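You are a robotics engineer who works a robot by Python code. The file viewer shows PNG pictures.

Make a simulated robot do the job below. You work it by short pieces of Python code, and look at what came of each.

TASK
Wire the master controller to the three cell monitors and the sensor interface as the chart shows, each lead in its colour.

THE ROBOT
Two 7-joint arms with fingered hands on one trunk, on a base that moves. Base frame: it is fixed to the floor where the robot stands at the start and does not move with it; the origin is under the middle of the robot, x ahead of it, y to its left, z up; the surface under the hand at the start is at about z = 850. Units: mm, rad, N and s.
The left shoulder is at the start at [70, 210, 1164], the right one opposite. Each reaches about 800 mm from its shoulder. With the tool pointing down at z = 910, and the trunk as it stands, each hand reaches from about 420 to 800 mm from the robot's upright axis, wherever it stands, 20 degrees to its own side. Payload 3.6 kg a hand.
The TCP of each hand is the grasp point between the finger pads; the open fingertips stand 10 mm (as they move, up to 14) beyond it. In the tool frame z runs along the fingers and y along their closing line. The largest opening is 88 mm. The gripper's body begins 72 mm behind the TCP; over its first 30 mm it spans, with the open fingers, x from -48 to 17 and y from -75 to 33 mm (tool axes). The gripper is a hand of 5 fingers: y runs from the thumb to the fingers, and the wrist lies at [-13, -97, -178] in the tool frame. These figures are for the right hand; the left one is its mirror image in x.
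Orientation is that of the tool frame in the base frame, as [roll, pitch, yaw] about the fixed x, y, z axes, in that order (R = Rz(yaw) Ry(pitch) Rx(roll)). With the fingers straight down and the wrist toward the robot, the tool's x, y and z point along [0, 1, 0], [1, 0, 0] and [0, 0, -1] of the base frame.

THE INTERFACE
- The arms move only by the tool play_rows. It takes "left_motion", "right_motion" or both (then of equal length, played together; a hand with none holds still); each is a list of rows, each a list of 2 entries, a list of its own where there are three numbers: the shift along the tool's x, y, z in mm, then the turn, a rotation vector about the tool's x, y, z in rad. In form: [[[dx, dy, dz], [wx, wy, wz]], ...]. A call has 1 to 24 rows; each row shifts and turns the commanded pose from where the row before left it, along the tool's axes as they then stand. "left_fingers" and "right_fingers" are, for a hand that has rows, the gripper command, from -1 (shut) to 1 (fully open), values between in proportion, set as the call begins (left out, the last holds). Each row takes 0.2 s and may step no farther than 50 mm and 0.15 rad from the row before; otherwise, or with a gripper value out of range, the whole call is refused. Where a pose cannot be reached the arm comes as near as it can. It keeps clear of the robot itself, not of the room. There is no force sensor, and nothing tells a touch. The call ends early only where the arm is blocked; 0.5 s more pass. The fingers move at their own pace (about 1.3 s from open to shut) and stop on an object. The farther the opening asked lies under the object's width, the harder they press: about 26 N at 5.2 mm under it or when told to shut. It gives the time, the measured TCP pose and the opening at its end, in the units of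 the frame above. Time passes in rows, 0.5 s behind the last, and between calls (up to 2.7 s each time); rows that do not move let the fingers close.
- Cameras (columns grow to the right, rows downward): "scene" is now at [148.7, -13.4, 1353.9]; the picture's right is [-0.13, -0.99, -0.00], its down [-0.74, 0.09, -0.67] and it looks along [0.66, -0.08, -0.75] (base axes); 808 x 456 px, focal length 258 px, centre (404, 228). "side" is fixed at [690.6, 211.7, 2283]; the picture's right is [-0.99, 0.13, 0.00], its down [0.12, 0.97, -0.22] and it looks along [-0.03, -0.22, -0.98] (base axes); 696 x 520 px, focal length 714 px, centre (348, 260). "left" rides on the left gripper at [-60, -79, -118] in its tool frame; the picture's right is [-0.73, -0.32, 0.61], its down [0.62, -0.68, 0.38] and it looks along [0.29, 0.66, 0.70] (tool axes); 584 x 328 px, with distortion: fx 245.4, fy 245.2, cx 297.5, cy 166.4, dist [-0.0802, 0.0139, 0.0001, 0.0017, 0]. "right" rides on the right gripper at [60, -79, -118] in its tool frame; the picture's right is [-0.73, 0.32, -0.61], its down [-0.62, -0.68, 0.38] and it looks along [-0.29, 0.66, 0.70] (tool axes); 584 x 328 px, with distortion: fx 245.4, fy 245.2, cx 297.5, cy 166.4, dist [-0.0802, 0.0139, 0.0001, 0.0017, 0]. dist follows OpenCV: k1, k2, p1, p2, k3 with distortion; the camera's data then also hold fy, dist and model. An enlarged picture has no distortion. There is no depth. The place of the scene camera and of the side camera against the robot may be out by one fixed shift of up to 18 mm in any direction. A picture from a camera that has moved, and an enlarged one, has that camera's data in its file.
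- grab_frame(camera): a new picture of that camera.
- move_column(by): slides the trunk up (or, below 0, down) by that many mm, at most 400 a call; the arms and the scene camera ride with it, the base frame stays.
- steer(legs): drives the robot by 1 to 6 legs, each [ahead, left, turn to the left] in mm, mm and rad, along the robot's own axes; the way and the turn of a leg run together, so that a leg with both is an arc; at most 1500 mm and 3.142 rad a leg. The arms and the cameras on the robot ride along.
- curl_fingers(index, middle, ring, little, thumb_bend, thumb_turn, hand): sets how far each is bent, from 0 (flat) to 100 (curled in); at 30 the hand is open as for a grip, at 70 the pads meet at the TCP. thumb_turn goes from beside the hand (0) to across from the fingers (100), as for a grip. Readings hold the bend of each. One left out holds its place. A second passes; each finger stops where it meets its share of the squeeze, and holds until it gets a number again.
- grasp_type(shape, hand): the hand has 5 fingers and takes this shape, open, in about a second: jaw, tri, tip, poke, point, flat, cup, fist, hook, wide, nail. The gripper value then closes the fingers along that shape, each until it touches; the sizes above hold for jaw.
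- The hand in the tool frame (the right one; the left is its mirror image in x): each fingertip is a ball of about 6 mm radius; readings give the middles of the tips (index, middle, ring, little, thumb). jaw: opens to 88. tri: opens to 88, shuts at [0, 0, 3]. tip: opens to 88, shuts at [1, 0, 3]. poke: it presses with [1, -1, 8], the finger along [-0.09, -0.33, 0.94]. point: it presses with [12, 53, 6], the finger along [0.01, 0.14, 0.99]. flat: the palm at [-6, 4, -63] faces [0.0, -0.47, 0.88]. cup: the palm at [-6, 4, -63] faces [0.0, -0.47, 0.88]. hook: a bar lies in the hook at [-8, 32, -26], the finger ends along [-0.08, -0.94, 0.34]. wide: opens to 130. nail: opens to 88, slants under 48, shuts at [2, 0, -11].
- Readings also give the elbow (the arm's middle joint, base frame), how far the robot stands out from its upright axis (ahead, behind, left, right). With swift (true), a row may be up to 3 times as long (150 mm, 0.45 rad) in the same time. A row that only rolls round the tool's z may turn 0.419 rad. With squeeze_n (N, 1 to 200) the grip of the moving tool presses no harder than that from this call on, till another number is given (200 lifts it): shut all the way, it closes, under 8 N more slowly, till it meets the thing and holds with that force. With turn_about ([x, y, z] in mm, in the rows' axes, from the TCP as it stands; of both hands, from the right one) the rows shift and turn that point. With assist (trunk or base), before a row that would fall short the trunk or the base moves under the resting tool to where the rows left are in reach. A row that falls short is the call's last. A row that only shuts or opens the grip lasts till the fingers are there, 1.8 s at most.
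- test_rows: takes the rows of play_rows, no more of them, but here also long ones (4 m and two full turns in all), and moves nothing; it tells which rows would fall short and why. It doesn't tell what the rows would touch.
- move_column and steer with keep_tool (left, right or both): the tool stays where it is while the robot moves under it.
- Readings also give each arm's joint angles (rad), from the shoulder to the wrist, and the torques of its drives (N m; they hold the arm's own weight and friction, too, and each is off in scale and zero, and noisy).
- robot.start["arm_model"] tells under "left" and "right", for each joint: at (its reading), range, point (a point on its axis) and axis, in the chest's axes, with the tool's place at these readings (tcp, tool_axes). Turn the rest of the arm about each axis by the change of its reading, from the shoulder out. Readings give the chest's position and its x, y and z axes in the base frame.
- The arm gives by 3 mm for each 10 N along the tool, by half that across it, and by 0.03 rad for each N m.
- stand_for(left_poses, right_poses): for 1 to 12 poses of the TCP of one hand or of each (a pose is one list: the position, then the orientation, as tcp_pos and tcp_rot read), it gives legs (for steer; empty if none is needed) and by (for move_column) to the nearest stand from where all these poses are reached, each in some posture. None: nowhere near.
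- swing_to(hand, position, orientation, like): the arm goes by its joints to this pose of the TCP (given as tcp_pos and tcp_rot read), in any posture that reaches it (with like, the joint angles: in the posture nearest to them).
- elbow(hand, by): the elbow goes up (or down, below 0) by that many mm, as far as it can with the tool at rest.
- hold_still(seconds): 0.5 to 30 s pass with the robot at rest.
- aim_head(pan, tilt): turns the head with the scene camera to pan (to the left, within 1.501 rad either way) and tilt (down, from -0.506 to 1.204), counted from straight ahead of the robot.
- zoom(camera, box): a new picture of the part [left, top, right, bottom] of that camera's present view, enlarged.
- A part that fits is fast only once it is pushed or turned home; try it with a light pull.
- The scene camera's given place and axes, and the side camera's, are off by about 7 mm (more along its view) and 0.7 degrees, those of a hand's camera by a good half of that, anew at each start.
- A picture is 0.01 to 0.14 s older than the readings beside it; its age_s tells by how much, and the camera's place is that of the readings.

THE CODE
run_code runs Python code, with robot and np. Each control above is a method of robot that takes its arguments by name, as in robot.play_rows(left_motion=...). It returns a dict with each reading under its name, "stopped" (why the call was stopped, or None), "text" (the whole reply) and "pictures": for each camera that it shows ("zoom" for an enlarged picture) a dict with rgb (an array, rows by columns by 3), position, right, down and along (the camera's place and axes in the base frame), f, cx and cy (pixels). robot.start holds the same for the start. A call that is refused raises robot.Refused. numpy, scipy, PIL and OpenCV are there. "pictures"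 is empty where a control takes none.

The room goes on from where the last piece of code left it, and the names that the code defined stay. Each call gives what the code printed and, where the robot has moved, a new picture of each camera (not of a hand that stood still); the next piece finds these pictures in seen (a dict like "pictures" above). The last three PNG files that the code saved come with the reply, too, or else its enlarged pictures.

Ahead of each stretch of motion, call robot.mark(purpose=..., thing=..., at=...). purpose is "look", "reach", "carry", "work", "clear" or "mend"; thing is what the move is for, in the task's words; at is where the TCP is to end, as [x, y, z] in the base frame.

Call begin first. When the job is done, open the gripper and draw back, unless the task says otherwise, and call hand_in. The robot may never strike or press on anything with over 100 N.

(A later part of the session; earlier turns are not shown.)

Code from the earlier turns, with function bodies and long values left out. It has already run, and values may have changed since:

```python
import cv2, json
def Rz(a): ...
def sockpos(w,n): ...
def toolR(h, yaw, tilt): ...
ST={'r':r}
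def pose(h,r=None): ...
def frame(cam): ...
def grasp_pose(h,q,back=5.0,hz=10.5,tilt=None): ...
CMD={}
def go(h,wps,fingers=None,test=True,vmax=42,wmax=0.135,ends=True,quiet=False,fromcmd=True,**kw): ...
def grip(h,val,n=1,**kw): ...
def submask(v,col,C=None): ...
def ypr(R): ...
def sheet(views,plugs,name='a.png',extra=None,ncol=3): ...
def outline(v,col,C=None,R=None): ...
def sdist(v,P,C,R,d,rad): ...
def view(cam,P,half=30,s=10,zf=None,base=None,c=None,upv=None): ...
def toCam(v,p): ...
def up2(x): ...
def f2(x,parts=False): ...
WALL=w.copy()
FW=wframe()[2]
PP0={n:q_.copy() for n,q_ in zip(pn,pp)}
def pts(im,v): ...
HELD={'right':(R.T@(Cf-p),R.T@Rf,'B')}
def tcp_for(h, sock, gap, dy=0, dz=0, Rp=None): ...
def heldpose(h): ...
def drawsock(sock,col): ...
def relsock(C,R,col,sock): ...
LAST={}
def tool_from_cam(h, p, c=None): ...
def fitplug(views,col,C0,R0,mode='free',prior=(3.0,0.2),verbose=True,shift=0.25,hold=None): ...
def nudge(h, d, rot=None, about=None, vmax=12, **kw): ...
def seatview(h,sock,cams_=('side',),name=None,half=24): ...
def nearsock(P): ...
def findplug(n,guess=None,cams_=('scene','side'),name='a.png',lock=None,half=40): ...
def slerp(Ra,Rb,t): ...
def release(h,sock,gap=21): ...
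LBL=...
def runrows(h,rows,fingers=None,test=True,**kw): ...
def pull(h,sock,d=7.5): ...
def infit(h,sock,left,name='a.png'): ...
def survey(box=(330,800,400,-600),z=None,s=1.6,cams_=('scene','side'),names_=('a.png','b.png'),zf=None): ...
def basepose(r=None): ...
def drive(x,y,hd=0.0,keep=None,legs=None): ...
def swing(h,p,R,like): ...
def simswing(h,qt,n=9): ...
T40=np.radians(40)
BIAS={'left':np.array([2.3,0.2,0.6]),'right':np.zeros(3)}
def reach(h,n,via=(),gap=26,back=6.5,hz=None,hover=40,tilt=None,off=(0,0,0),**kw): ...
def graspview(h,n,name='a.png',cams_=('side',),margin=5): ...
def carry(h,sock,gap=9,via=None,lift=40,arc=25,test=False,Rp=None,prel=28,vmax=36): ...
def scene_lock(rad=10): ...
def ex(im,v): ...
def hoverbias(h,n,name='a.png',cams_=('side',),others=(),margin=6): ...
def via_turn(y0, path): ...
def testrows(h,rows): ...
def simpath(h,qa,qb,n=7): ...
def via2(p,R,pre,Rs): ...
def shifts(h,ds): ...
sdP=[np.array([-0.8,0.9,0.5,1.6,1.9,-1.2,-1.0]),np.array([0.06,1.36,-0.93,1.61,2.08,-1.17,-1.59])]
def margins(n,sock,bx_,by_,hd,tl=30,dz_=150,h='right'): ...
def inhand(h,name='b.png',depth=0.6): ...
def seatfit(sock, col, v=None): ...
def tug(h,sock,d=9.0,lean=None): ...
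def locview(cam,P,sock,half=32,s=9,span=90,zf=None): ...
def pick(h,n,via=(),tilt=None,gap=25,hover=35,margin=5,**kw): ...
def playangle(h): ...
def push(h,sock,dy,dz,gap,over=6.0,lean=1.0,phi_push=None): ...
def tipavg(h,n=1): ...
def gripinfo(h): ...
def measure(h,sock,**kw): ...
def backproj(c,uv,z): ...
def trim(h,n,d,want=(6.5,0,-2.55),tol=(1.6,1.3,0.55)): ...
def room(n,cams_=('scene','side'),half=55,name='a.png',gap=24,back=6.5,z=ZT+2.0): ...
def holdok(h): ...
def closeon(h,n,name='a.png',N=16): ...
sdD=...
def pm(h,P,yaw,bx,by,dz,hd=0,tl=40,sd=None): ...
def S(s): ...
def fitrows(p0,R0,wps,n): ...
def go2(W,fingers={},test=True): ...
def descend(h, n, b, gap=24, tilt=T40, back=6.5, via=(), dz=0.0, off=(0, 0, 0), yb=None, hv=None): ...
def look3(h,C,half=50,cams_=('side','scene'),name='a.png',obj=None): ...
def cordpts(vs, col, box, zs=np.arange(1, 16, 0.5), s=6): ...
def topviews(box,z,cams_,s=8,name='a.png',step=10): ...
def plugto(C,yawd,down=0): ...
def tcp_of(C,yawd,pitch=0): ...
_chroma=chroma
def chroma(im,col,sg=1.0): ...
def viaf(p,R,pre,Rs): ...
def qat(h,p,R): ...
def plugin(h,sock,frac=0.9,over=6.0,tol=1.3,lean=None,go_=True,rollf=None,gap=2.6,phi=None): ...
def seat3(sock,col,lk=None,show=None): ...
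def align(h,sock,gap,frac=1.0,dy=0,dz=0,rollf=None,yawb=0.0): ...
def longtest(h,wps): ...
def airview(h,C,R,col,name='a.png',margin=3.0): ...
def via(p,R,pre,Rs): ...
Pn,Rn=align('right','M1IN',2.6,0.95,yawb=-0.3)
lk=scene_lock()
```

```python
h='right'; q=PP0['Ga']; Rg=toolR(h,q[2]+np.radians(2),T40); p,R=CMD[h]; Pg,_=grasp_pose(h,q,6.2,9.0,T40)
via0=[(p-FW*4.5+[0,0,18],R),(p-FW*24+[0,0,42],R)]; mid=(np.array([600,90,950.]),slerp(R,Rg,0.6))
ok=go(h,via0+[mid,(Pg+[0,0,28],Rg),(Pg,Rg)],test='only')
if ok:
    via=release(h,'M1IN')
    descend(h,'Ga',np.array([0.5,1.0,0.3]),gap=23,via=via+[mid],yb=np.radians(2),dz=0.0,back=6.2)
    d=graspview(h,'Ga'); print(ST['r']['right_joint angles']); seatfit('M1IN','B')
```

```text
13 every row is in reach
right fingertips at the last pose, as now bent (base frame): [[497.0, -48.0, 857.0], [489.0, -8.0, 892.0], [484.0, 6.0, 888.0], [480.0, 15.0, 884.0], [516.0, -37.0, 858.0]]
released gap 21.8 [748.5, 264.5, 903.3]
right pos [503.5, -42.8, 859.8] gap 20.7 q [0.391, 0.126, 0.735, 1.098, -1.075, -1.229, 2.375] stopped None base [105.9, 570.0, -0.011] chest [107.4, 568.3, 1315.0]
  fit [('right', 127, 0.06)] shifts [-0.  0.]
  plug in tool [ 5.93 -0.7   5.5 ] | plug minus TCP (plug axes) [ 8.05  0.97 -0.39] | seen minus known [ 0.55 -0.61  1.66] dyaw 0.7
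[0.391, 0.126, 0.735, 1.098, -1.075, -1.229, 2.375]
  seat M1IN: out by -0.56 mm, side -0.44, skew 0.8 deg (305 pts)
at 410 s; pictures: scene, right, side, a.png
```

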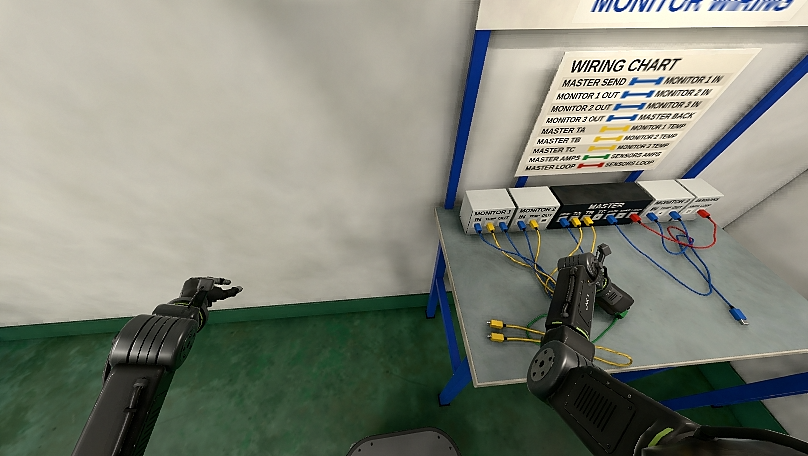

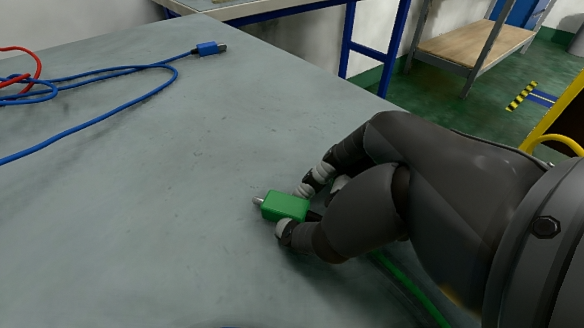

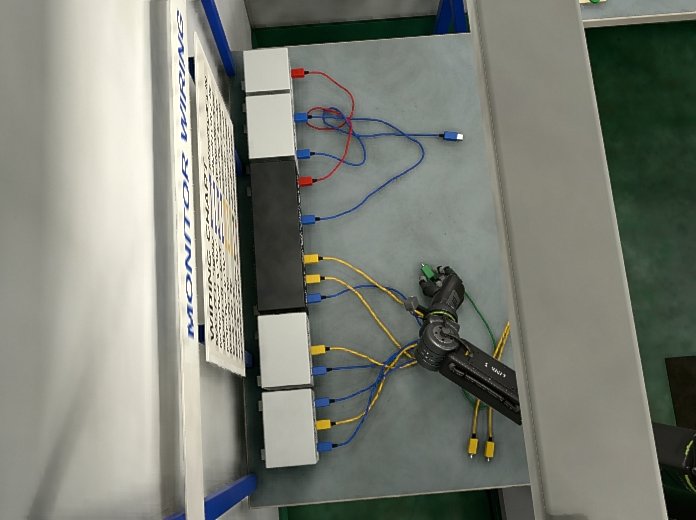

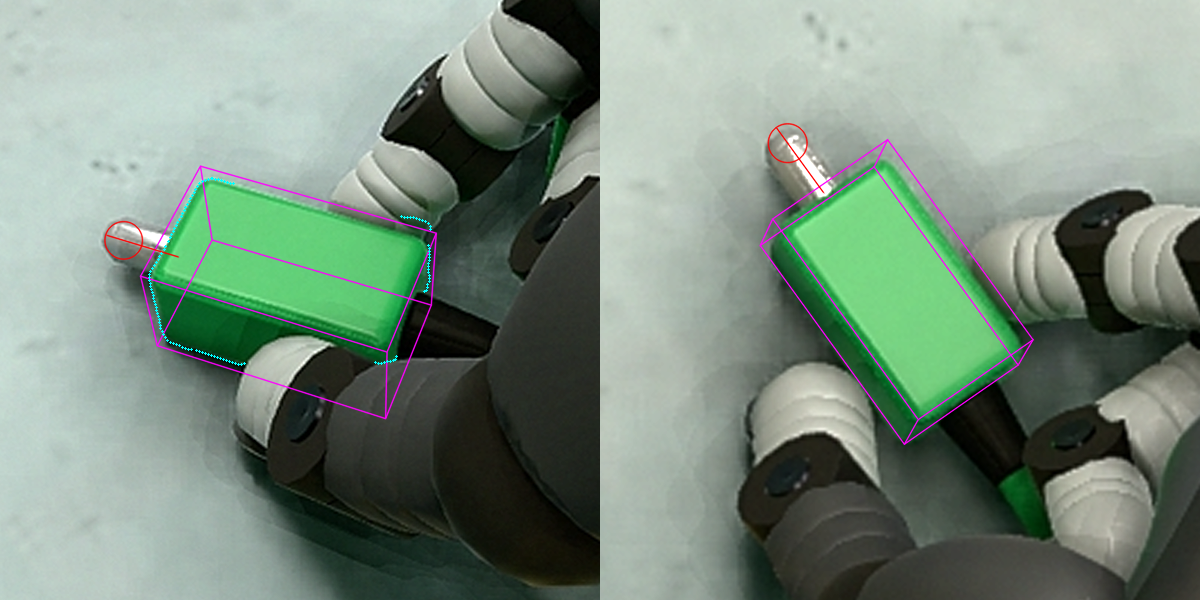

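```python
trim('right','Ga',d,want=(6.0,0.3,-1.3),tol=(1.2,1.3,0.6))
closeon('right','Ga',N=22)
```

```text
err [-1.17  2.04  1.16] [ 0.06 -0.09  0.21] 1 rows
gap 12.3 tips [0.9, 11.4, 2.2] [0.3, -12.2, 2.5] pos [507.1, -44.4, 860.0] None
  fit [('right', 135, 0.08)] shifts [0. 0.]
  held [ 3.94 -0.51  5.31] was [ 3.76 -0.1   4.86] turned [-0.58 -0.67  3.25]
  tips in plug axes: index [ -4.74 -11.75   0.3 ] thumb [-4.19 11.85 -0.04] play -2.0 gap 12.3
at 412 s; pictures: scene, right, side, a.png
```

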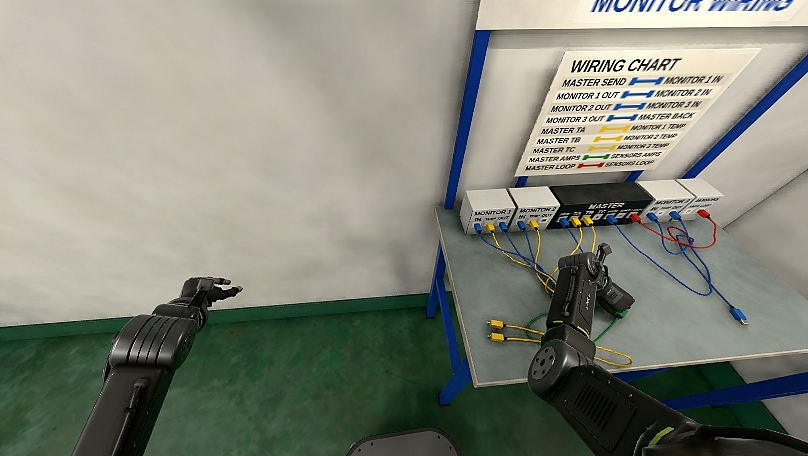

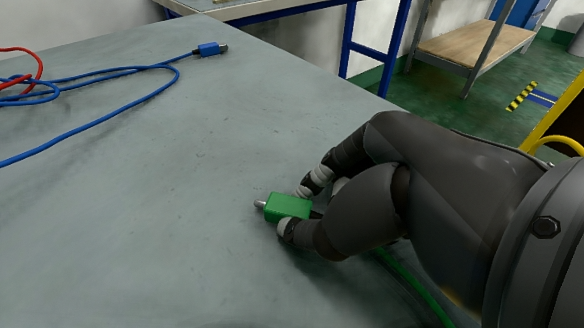

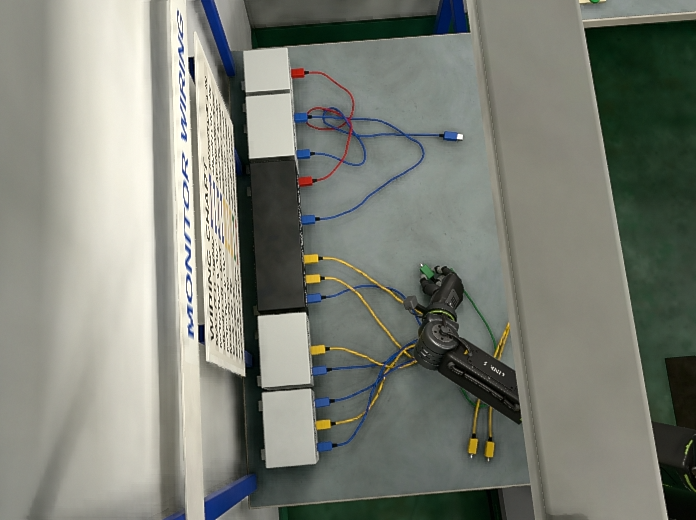

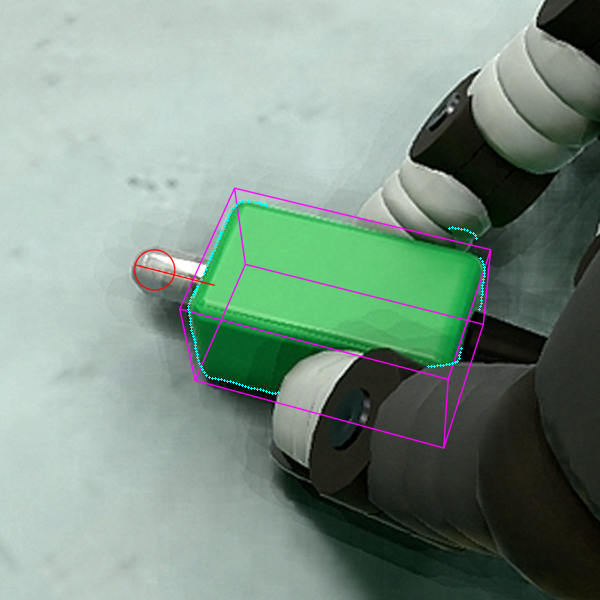

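```python
c,Rh,col=HELD['right']; base=frame('right'); pw,Rw=tool_from_cam('right',base)
v=view('right',pw+Rw@(c+Rh[:,0]*5),32,300/32,zf=3,base=base); im=v['rgb'].astype(float)
for u,w in((350,290),(240,350),(465,238),(470,270),(100,100),(230,420),(260,385),(400,200)): print((u,w),im[w-2:w+3,u-2:u+3].mean((0,1)))
```

```text
(350, 290) [ 60.8  125.    73.96]
(240, 350) [ 4.24 56.4  22.2 ]
(465, 238) [20.88 43.36 24.64]
(470, 270) [ 24.6  105.48  49.08]
(100, 100) [121.2 131.4 127.2]
(230, 420) [73.72 84.88 80.  ]
(260, 385) [2.48 8.72 3.24]
(400, 200) [88.   92.64 85.24]
at 412 s; pictures: 1906_zoom.png
```

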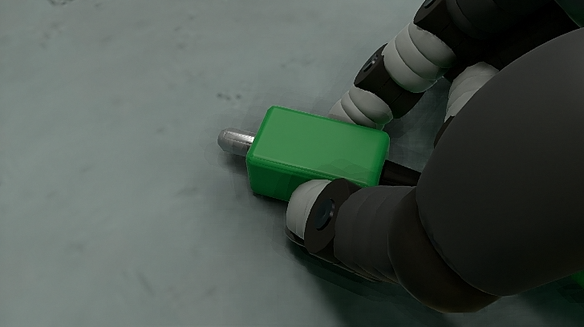

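```python
def chroma(im,col,sg=1.0):
    c,ok=_chroma(im,col,sg); m=ok&(c>12)
    if m.sum()>50:
        H_,W_=c.shape; mid=np.zeros_like(m); mid[H_//4:3*H_//4,W_//4:3*W_//4]=True; mm=m&mid if (m&mid).sum()>50 else m
        ok=ok&(c>{'Y':0.3,'G':0.42}.get(col,0.2)*np.percentile(c[mm],70))
    return c,ok
inhand('right',name='a.png'); gripinfo('right')
for by_ in (220,260,300,330):
    out=[]
    for s_ in('AMPS','TC'):
        P=sockpos(WALL,s_)-FW*16; out.append(pm('right',P,np.degrees(WALL[3]),105,by_,150,0,40)[0])
    for n in('Y3a','Y3b'):
        q=PP0[n]; out.append(pm('right',[q[0],q[1],860],np.degrees(q[2])+3,105,by_,150,0,40,sd=sdD+sdP+[np.array([-0.5,0.6,0.3,2.0,0.6,-0.9,1.0])])[0])
    print(by_,out)
```

```text
  fit [('right', 168, 0.05)] shifts [0. 0.]
  held [ 3.75 -0.05  5.8 ] was [ 3.94 -0.51  5.31] turned [0.6  0.43 0.6 ]
  tips in plug axes: index [ -5.01 -11.24   0.89] thumb [-4.21 12.35  0.31] play -2.0 gap 12.3
220 [0.51, 0.39, 0.44, 0.5]
260 [0.58, 0.45, 0.5, 0.56]
300 [0.65, 0.51, 0.56, 0.54]
330 [0.71, 0.56, 0.56, 0.5]
at 412 s; pictures: a.png
```

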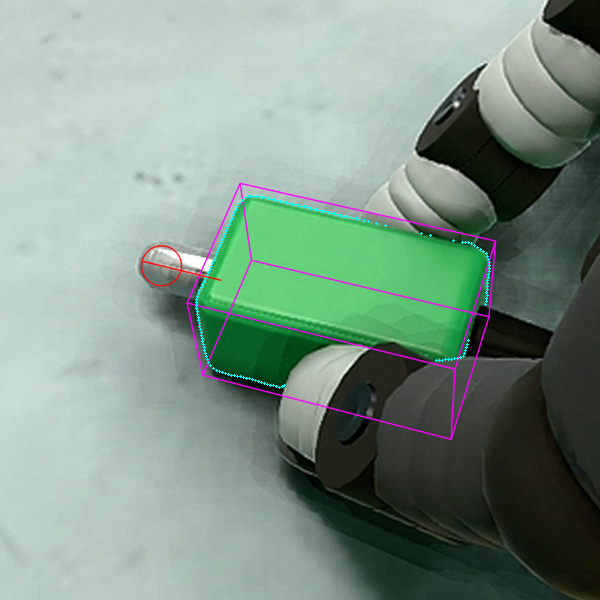

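```python
h='right'; holdok(h); p,R=CMD[h]; Ps,Rs=tcp_for(h,'AMPS',8)
robot.mark(purpose='carry',thing='green lead to '+LBL['AMPS'],at=Ps.tolist())
go(h,[(p+[6,0,22],R),(np.array([560,-28,908.]),Rz(np.radians(4))@R)],vmax=30)
drive(105,305,0); CMD['right']=pose('right'); CMD['left']=pose('left')
print(ST['r']['right_fingertips'][0],ST['r']['right_fingertips'][4],ST['r']['right_finger_gap'])
inhand(h,name='a.png'); gripinfo(h)
o=survey(cams_=('side',),names_=('b.png',))
```

```text
right pos [558.6, -26.5, 909.2] gap 12.1 q [0.494, 0.106, 0.674, 1.141, -1.094, -1.299, 2.271] stopped None base [105.9, 570.0, -0.011] chest [107.7, 568.2, 1315.0]
  err [-1.4  1.5  1.2] [ 0.12 -0.16 -0.1 ] 3 rows
base [104.8 303.1] heading -0.72 stopped None
   left reading-cmd [-1.55  2.91 -0.6 ]
   right reading-cmd [-2.14  4.33 -0.3 ]
[0.9, 11.4, 2.2] [1.4, -11.8, 2.1] 12.1
  fit [('right', 119, 0.06)] shifts [-0. -0.]
  held [ 4.22 -0.4   5.02] was [ 3.75 -0.05  5.8 ] turned [-1.41 -3.34 -0.88]
  tips in plug axes: index [ -4.71 -11.67  -0.02] thumb [-3.66 11.49  0.92] play -2.2 gap 12.1
at 417 s; pictures: scene, right, left, side, a.png, b.png
```

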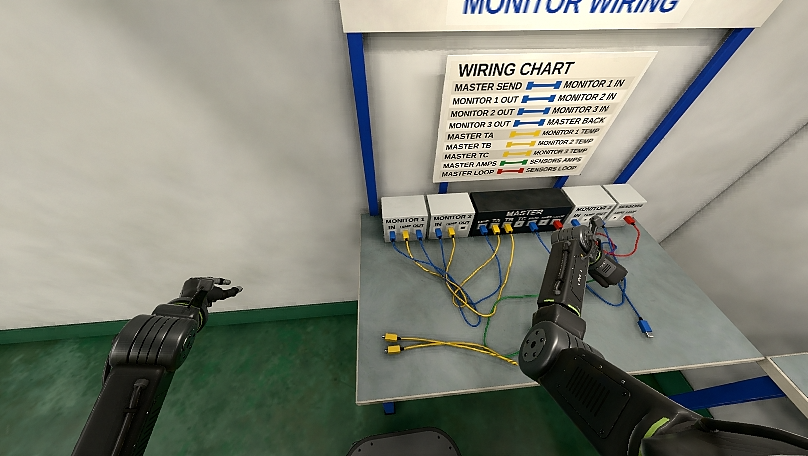

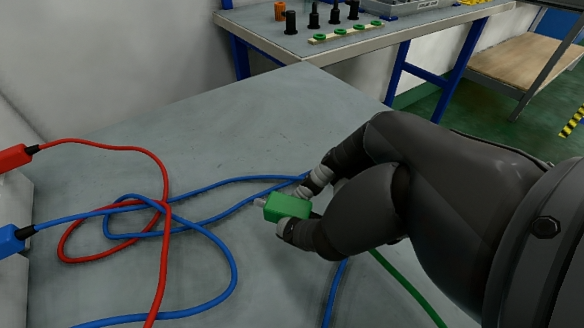

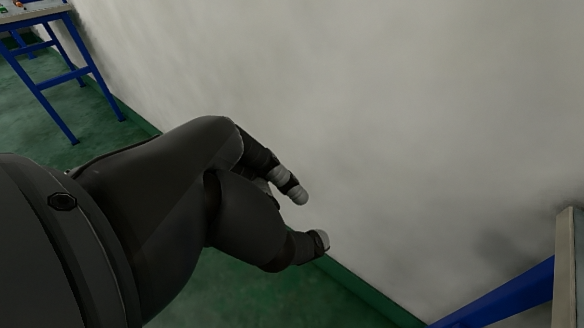

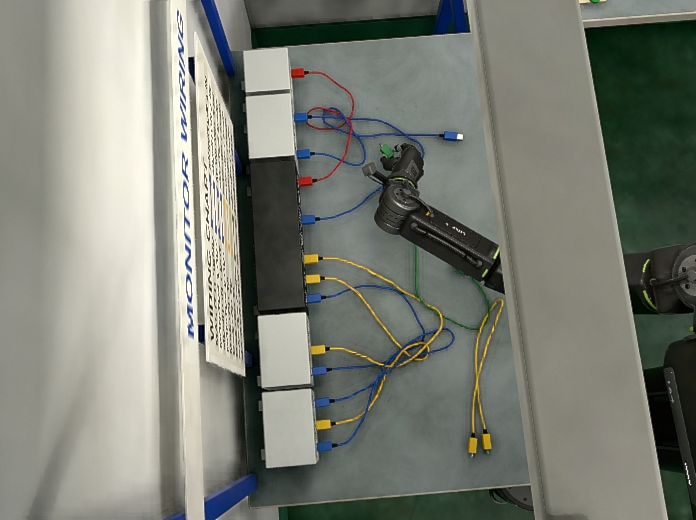

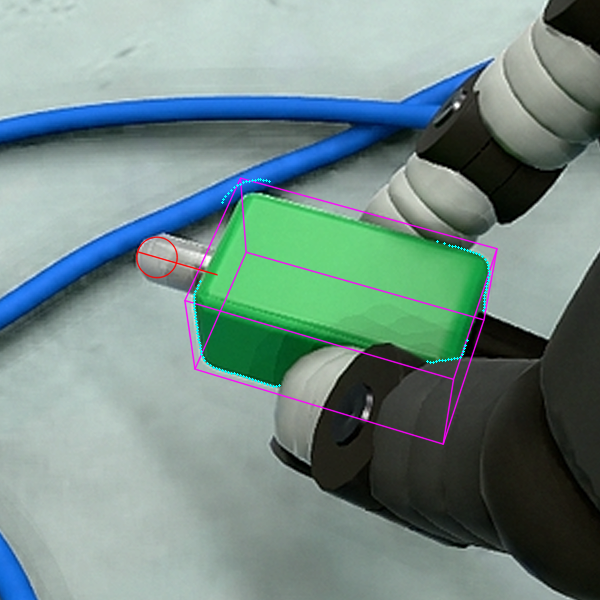

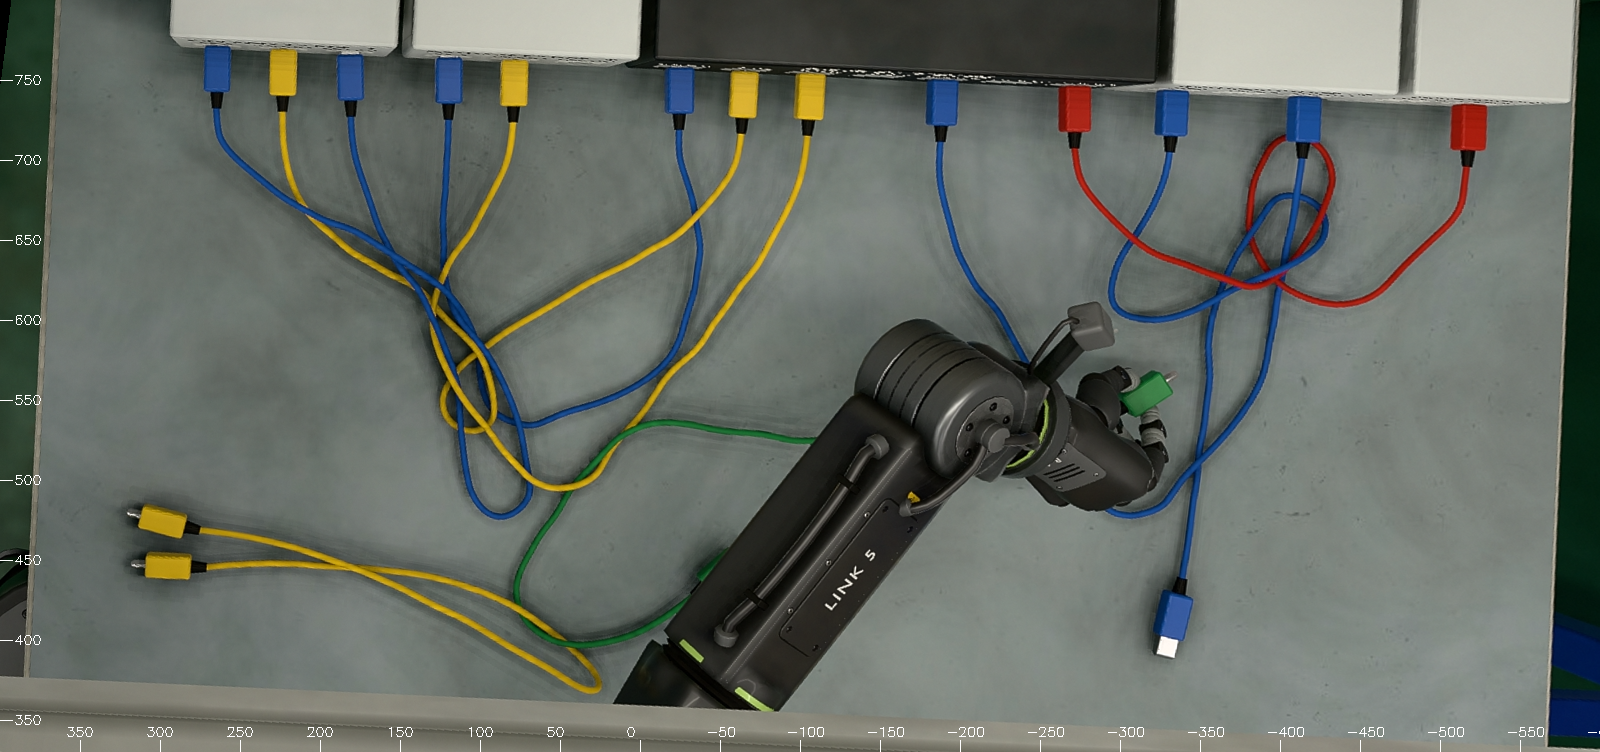

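```python
_chroma0=_chroma
def _chroma(im,col,sg=1.0):
    c,ok=_chroma0(im,col,sg)
    if col=='G':
        b=cv2.GaussianBlur(im.astype(np.float32),(0,0),sg); ok=ok&(b[...,1]>b[...,2]*1.15)
    return c,ok
h='right'; inhand(h,name='b.png'); holdok(h)
def via(p,R,pre,Rs): return [(np.array([630,-250,918.]),slerp(R,Rs,0.6))]
BIAS['right']=np.array([0.5,1.0,0.8])
carry(h,'AMPS',gap=8,via=via,prel=22,vmax=30)
e,a=measure(h,'AMPS',prior=(1.2,0.14),margin=3.5,depth=0.5)
```

```text
fit [('right', 195, 0.04)] shifts [0. 0.]
  held [ 4.01 -0.19  5.8 ] was [ 4.22 -0.4   5.02] turned [ 0.66  0.8  -0.33]
right pos [709.2, -215.0, 904.3] gap 11.9 q [0.468, 0.255, 0.316, 1.058, -0.478, -0.86, 1.669] stopped None base [104.8, 303.1, -0.01] chest [107.0, 303.8, 1316.2]
   right wall feats 6 5 rms 0.03 corr [-1.2   0.52  0.14] [-0.04 -0.09 -0.03]
  as held: [-7.53  0.21  2.02] [ 0.07 -0.03 -0.02]
  fit [('right', 185, 0.05)] shifts [0. 0.]
  TIP vs socket [-6.97 -3.05  2.75] ypr [-7.13 -1.99  3.07] | moved in hand [0.57 0.34 0.51] turned [ 2.96 -2.15 -7.15]
  tips in plug axes: index [ -4.22 -10.94  -0.05] thumb [-5.38 12.55  2.02] play 5.9 gap 11.9
at 420 s; pictures: scene, right, side, b.png, a.png
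```

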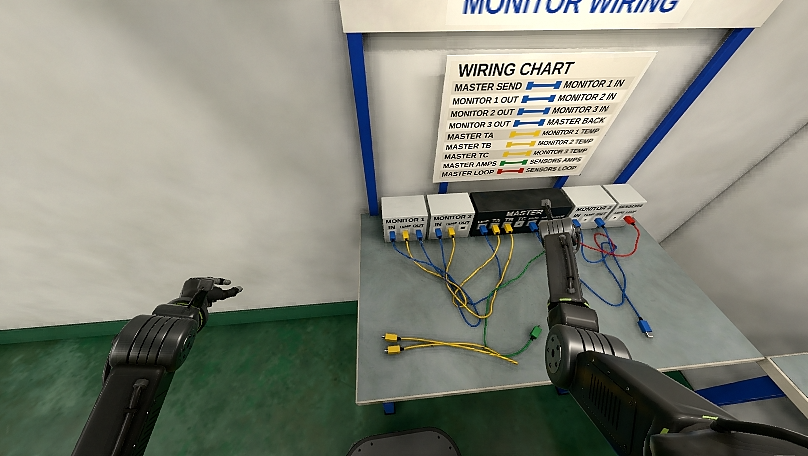

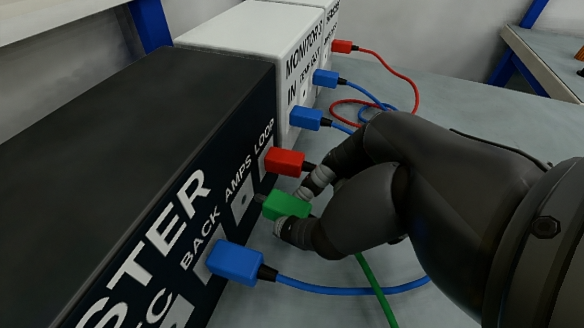

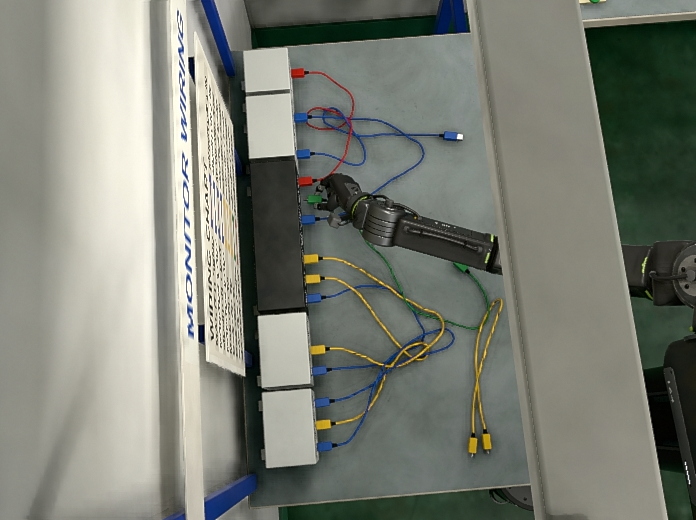

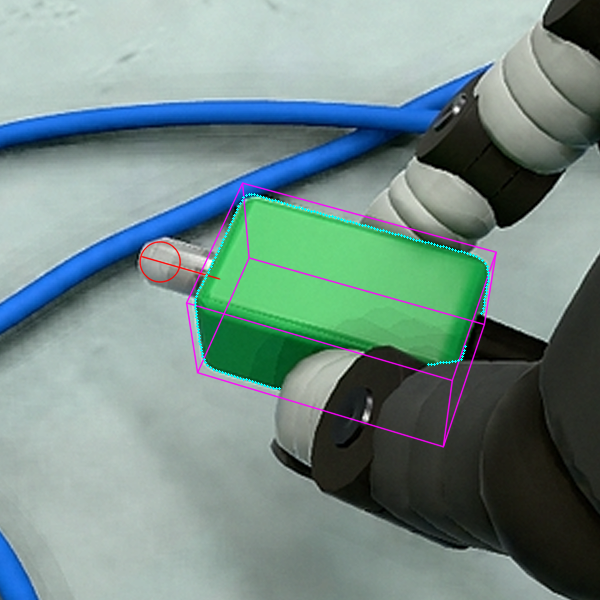

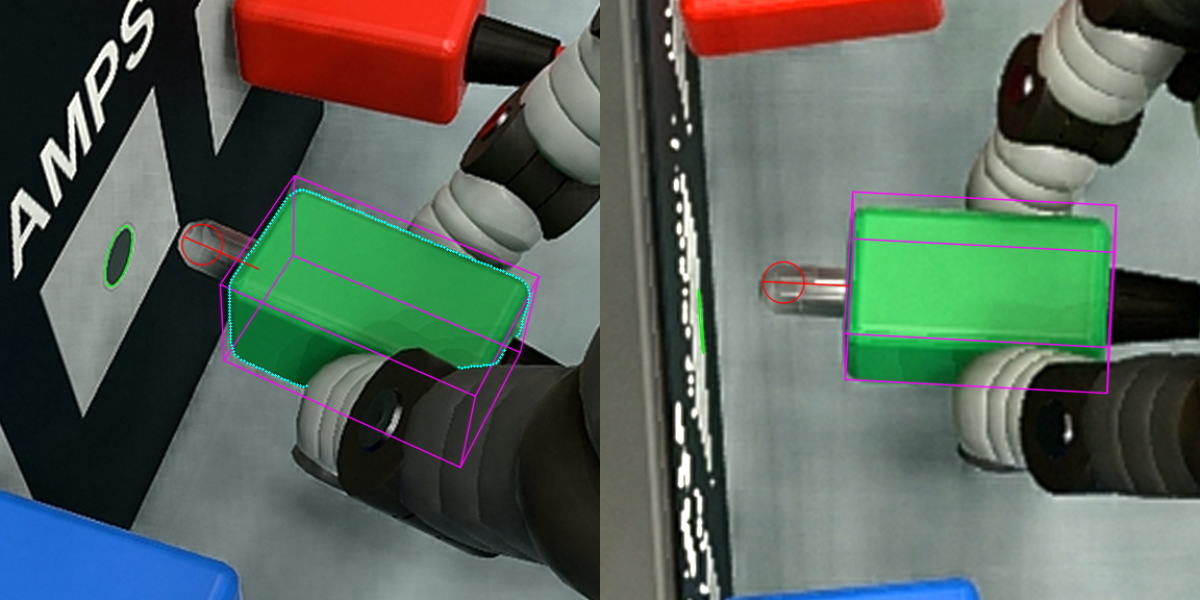

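```python
def joint(h,sock,name='b.png',use=True):
    vs=LAST['vs']; col=HELD[h][2]
    for u in vs: u['margin']=1.5
    C,R=fitplug(vs,col,LAST['C'],LAST['R'],prior=(1.5,0.06),shift=0.05); e,a=relsock(C,R,col,sock)
    print('  JOINT tip vs socket',e,'ypr',a)
    if use:
        pw,Rw=LAST['pw'],LAST['Rw']; HELD[h]=(Rw.T@(C-pw),Rw.T@R,col); LAST.update(C=C,R=R,e=e,a=a); gripinfo(h)
    sheet(vs,[(C,R,col)],name,extra=drawsock(sock,col)); return e,a
joint('right','AMPS',name='a.png')
Pn,Rn=align('right','AMPS',2.6,0.85,yawb=-0.3); go('right',[(Pn,Rn)],wmax=0.09,vmax=8)
e,a=measure('right','AMPS',depth=0.4,name='c.png',prior=(0.9,0.06),margin=2.2); joint('right','AMPS')
```

```text
fit [('right', 185, 0.08), ('side', 210, 0.07)] shifts [-0.23  0.14  0.16 -0.22]
  JOINT tip vs socket [-6.88 -2.28  3.51] ypr [-6.74 -2.59  2.12]
  tips in plug axes: index [ -4.34 -11.55  -0.68] thumb [-5.3  11.92  1.79] play 5.1 gap 11.9
right pos [714.4, -216.1, 903.0] gap 12.2 q [0.478, 0.288, 0.288, 1.025, -0.408, -0.831, 1.56] stopped None base [104.8, 303.1, -0.01] chest [106.9, 303.8, 1316.2]
  err [1.32 0.42 3.24] [ 0.06  0.26 -0.06] 2 rows
   right wall feats 7 7 rms 0.03 corr [-1.21  0.85  0.22] [-0.01 -0.17 -0.08]
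  as held: [-2.15 -0.19  0.08] [-1.42 -0.31  0.38]
  fit [('right', 198, 0.05)] shifts [-0. -0.]
  TIP vs socket [-3.38  2.36 -0.8 ] ypr [ 5.43 -0.29 -3.28] | moved in hand [-1.44  0.13  0.05] turned [-3.62 -0.15  6.85]
  tips in plug axes: index [ -4.53 -10.82  -0.51] thumb [-5.03 13.16  1.09] play -2.6 gap 12.2
  fit [('right', 198, 0.08), ('side', 211, 0.08)] shifts [-0.23  0.12  0.15 -0.22]
  JOINT tip vs socket [-3.17  2.59 -0.79] ypr [ 5.1  -0.04 -2.73]
  tips in plug axes: index [ -4.7  -11.19  -0.55] thumb [-5.34 12.8   0.81] play -2.1 gap 12.2
at 421 s; pictures: scene, right, side, a.png, c.png, b.png
```

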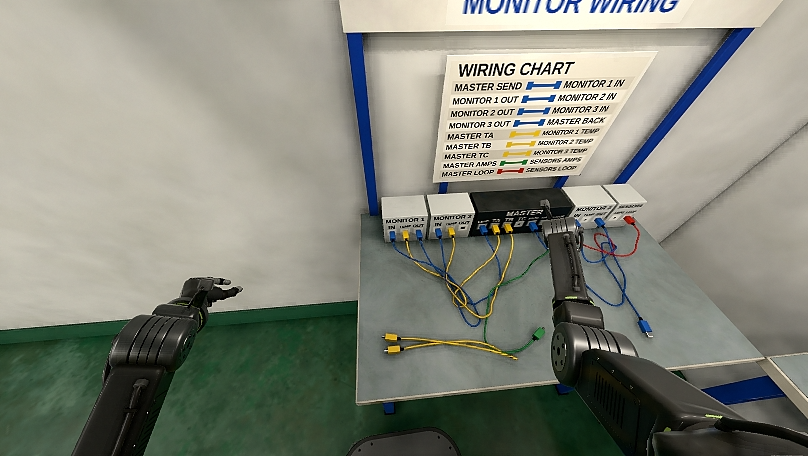

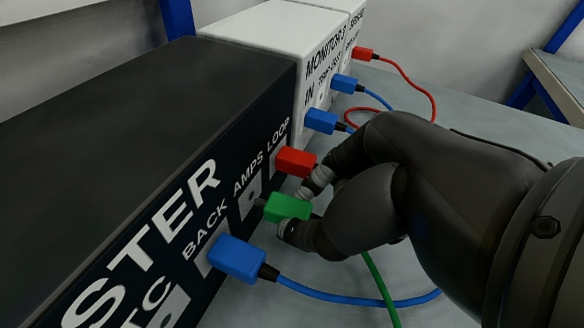

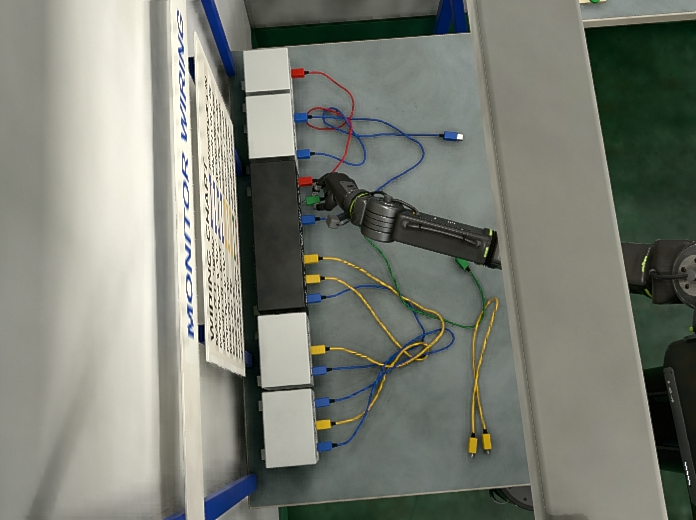

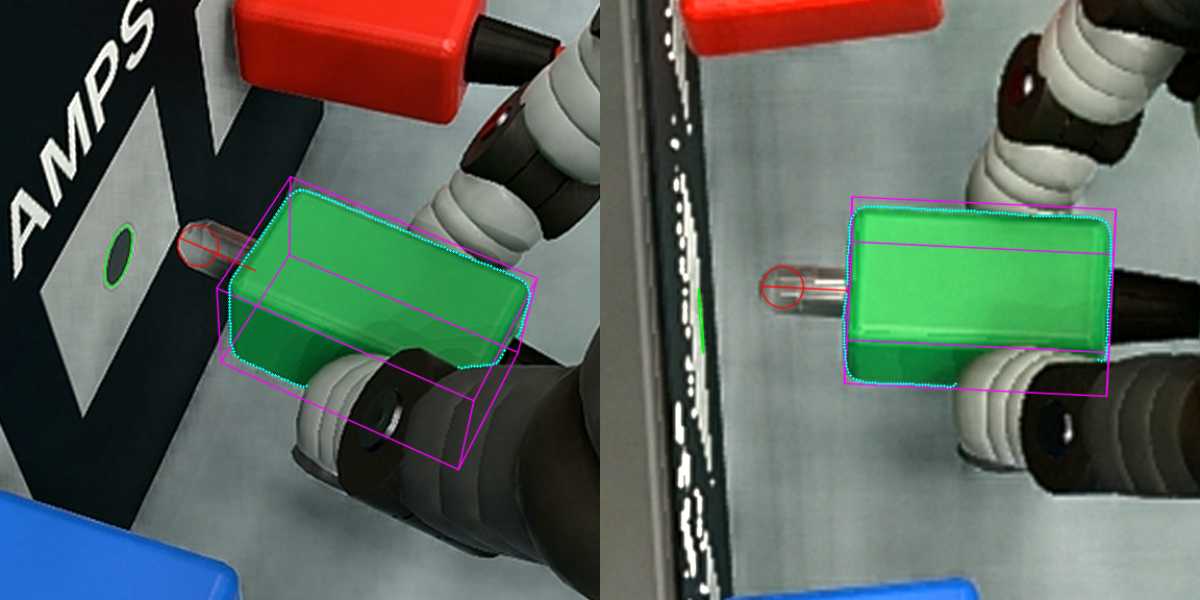

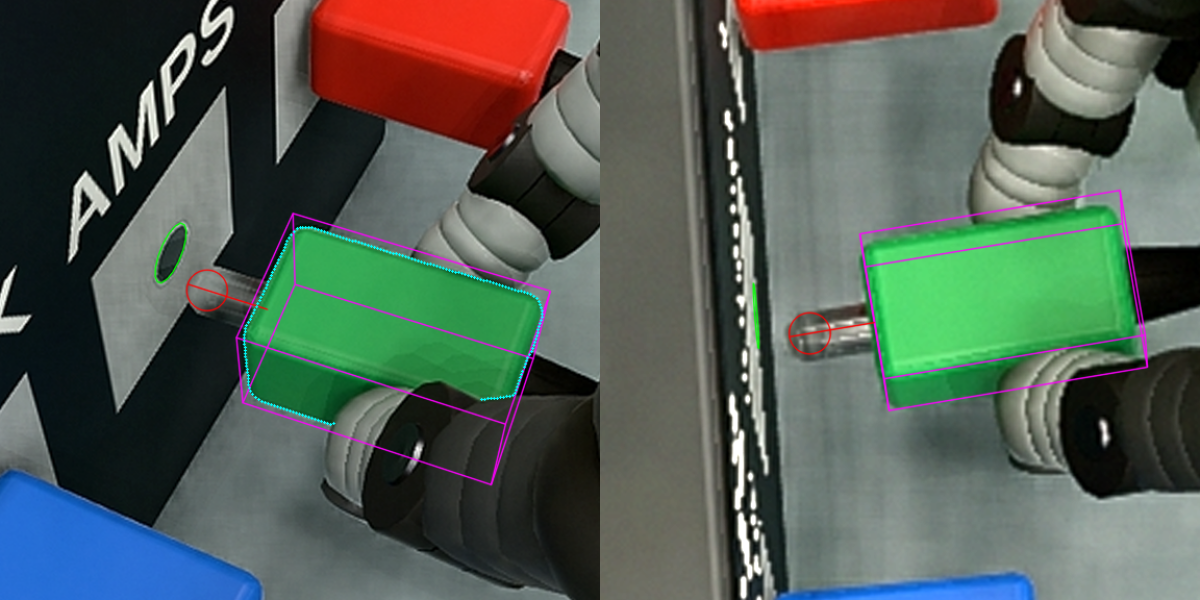

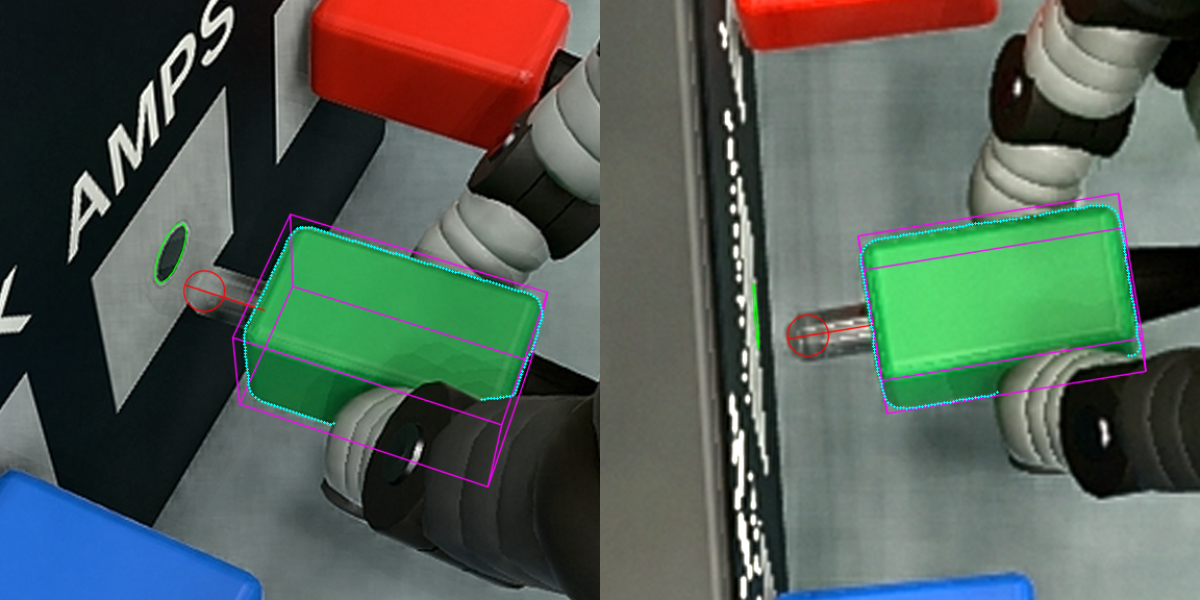

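```python
Pn,Rn=align('right','AMPS',2.2,0.9,yawb=-0.3,dy=-0.2); go('right',[(Pn,Rn)],wmax=0.06,vmax=8)
e,a=measure('right','AMPS',depth=0.4,name='c.png',prior=(0.9,0.08),margin=2.5); e,a=joint('right','AMPS')
if max(abs(e[1]),abs(e[2]))<1.2 and np.abs(a[:2]).max()<3: plugin('right','AMPS',go_=False,lean=1.4)
```

```text
right pos [715.9, -215.5, 901.9] gap 12.9 q [0.518, 0.265, 0.309, 0.995, -0.463, -0.883, 1.635] stopped None base [104.8, 303.1, -0.01] chest [106.9, 303.7, 1316.2]
  err [2.03 1.42 1.36] [ 0.02  0.17 -0.01] 2 rows
   right wall feats 5 5 rms 0.05 corr [-0.2  -0.34 -0.88] [ 0.08 -0.11 -0.03]
  as held: [-2.04  0.79 -0.61] [ 0.21  0.06 -0.27]
  fit [('right', 198, 0.05)] shifts [-0.  0.]
  TIP vs socket [-2.09  0.15 -0.26] ypr [ 0.1  -0.91 -0.  ] | moved in hand [-0.04  0.6   0.  ] turned [ 0.27 -0.97 -0.11]
  tips in plug axes: index [ -4.64 -10.6   -0.37] thumb [-2.93 12.58  3.22] play -1.8 gap 12.9
  fit [('right', 198, 0.1), ('side', 214, 0.1)] shifts [-0.25  0.12  0.19 -0.21]
  JOINT tip vs socket [-1.8   0.8   0.52] ypr [ 0.53 -1.96 -0.32]
  tips in plug axes: index [ -5.04 -11.03  -0.69] thumb [-3.09 12.11  2.99] play -2.3 gap 12.9
  play -2.3 roll by 2.7
right pos [729.5, -215.7, 901.9] gap 12.0 q [0.606, 0.267, 0.305, 0.862, -0.511, -0.864, 1.7] stopped None base [104.7, 303.1, -0.01] chest [104.8, 304.5, 1316.1]
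  give [-1.86  1.34  1.58] torques [15.56, 3.26, -2.18, 5.41, 0.3, 1.89, 0.3] tips [0.8, 10.6, 2.7] [-1.1, -11.3, 2.2]
  seat AMPS: out by -0.22 mm, side 0.81, skew 0.2 deg (258 pts)
at 424 s; pictures: scene, right, side, c.png, b.png, a.png
```

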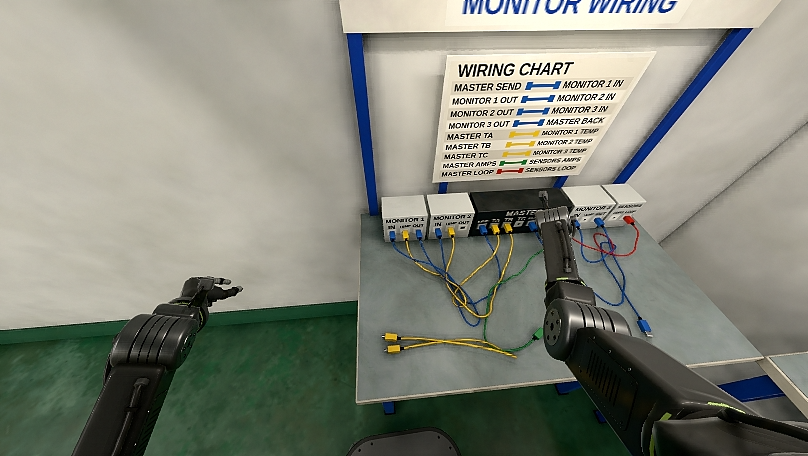

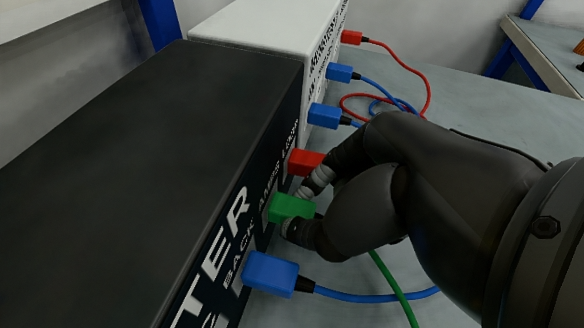

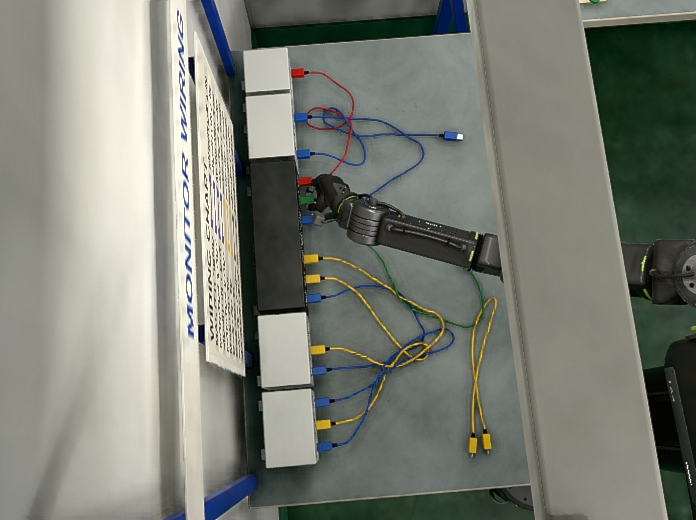

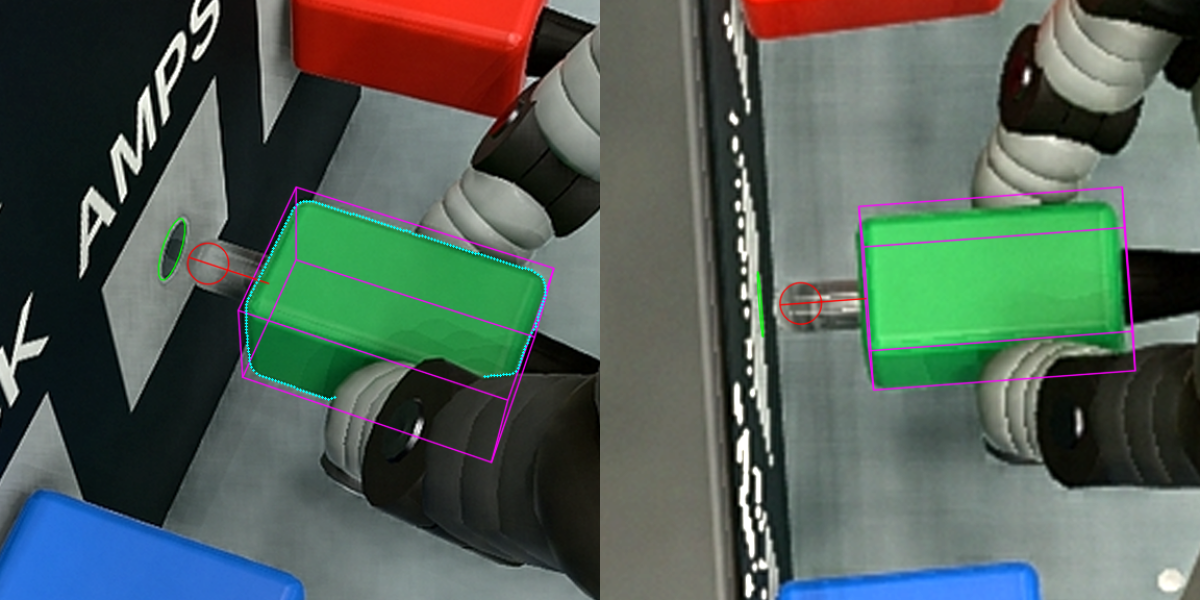

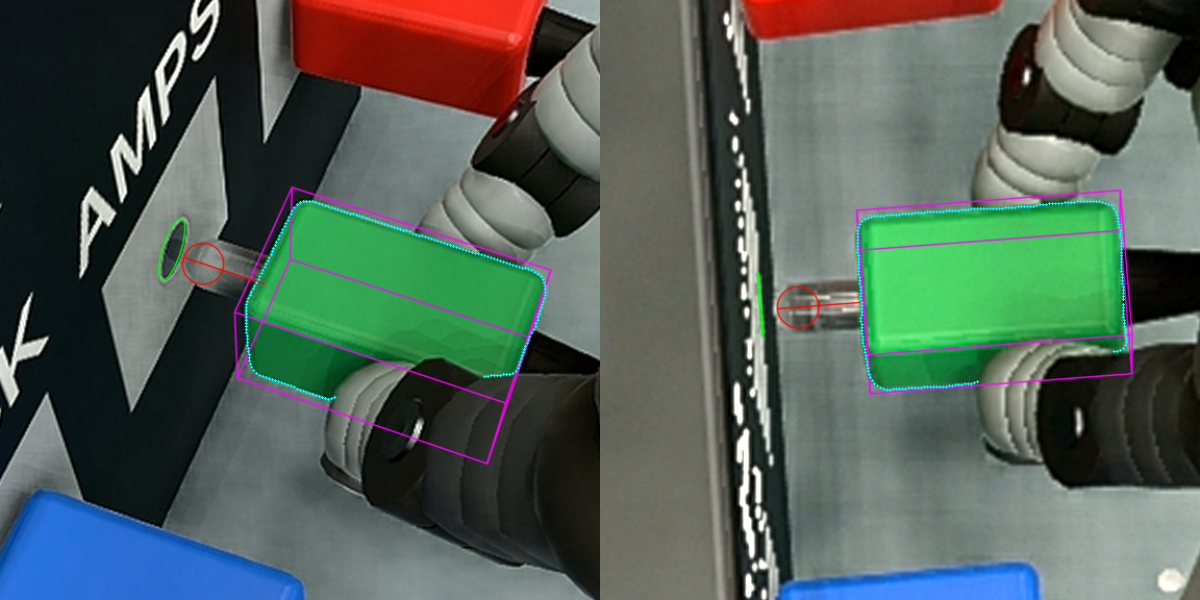

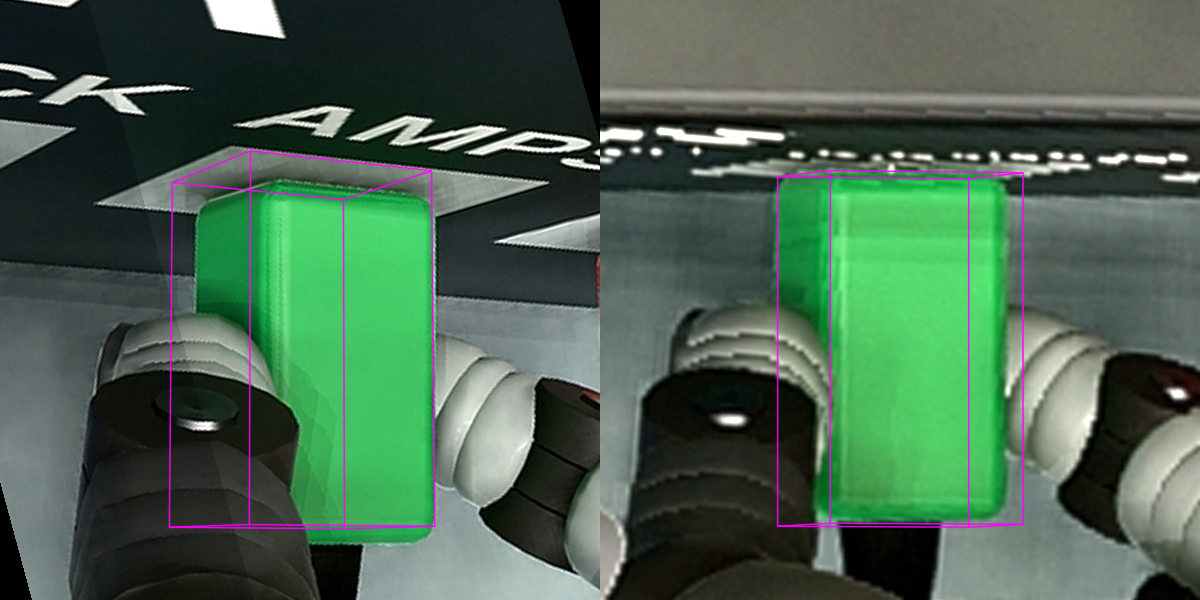

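```python
tug('right','AMPS',d=9,lean=1.0)
lk=scene_lock(); findplug('Y3a',(475,298,76),name='a.png',lock=lk); findplug('Y3b',(446,292,88),name='a.png',lock=lk)
o=survey(box=(330,620,380,-200),s=2.4,cams_=('scene','side'),names_=('a.png','b.png'))
```

```text
right pos [724.3, -215.4, 902.7] gap 11.9 q [0.565, 0.262, 0.316, 0.93, -0.487, -0.881, 1.676] stopped None base [104.9, 303.1, -0.01] chest [108.8, 306.0, 1316.8]
  give [1.93 2.4  2.38] torques [9.92, 6.16, 0.61, 3.63, -0.61, -0.45, 0.1] tips [1.5, 10.3, 2.1] [2.7, -12.7, 1.7]
  seat AMPS: out by -0.14 mm, side 1.35, skew -1.8 deg (233 pts)
  scene feats 33 rms 0.06 corr [-0.07  0.18 -0.35] [-0.   -0.   -0.01]
  fit [('scene', 290, 0.14), ('side', 310, 0.15)] shifts [-0.11  0.12 -0.14 -0.09]
Y3a [475.89 298.12 857.38] yaw 75.5 | free fit [474.81 298.43 855.97] [75.54  1.52  9.83]
  fit [('scene', 316, 0.12), ('side', 304, 0.1)] shifts [-0.21  0.17 -0.16 -0.21]
Y3b [446.54 294.7  857.38] yaw 87.4 | free fit [446.77 294.69 855.97] [87.45  0.55 10.18]
at 425 s; pictures: scene, right, side, c.png, a.png, b.png
```

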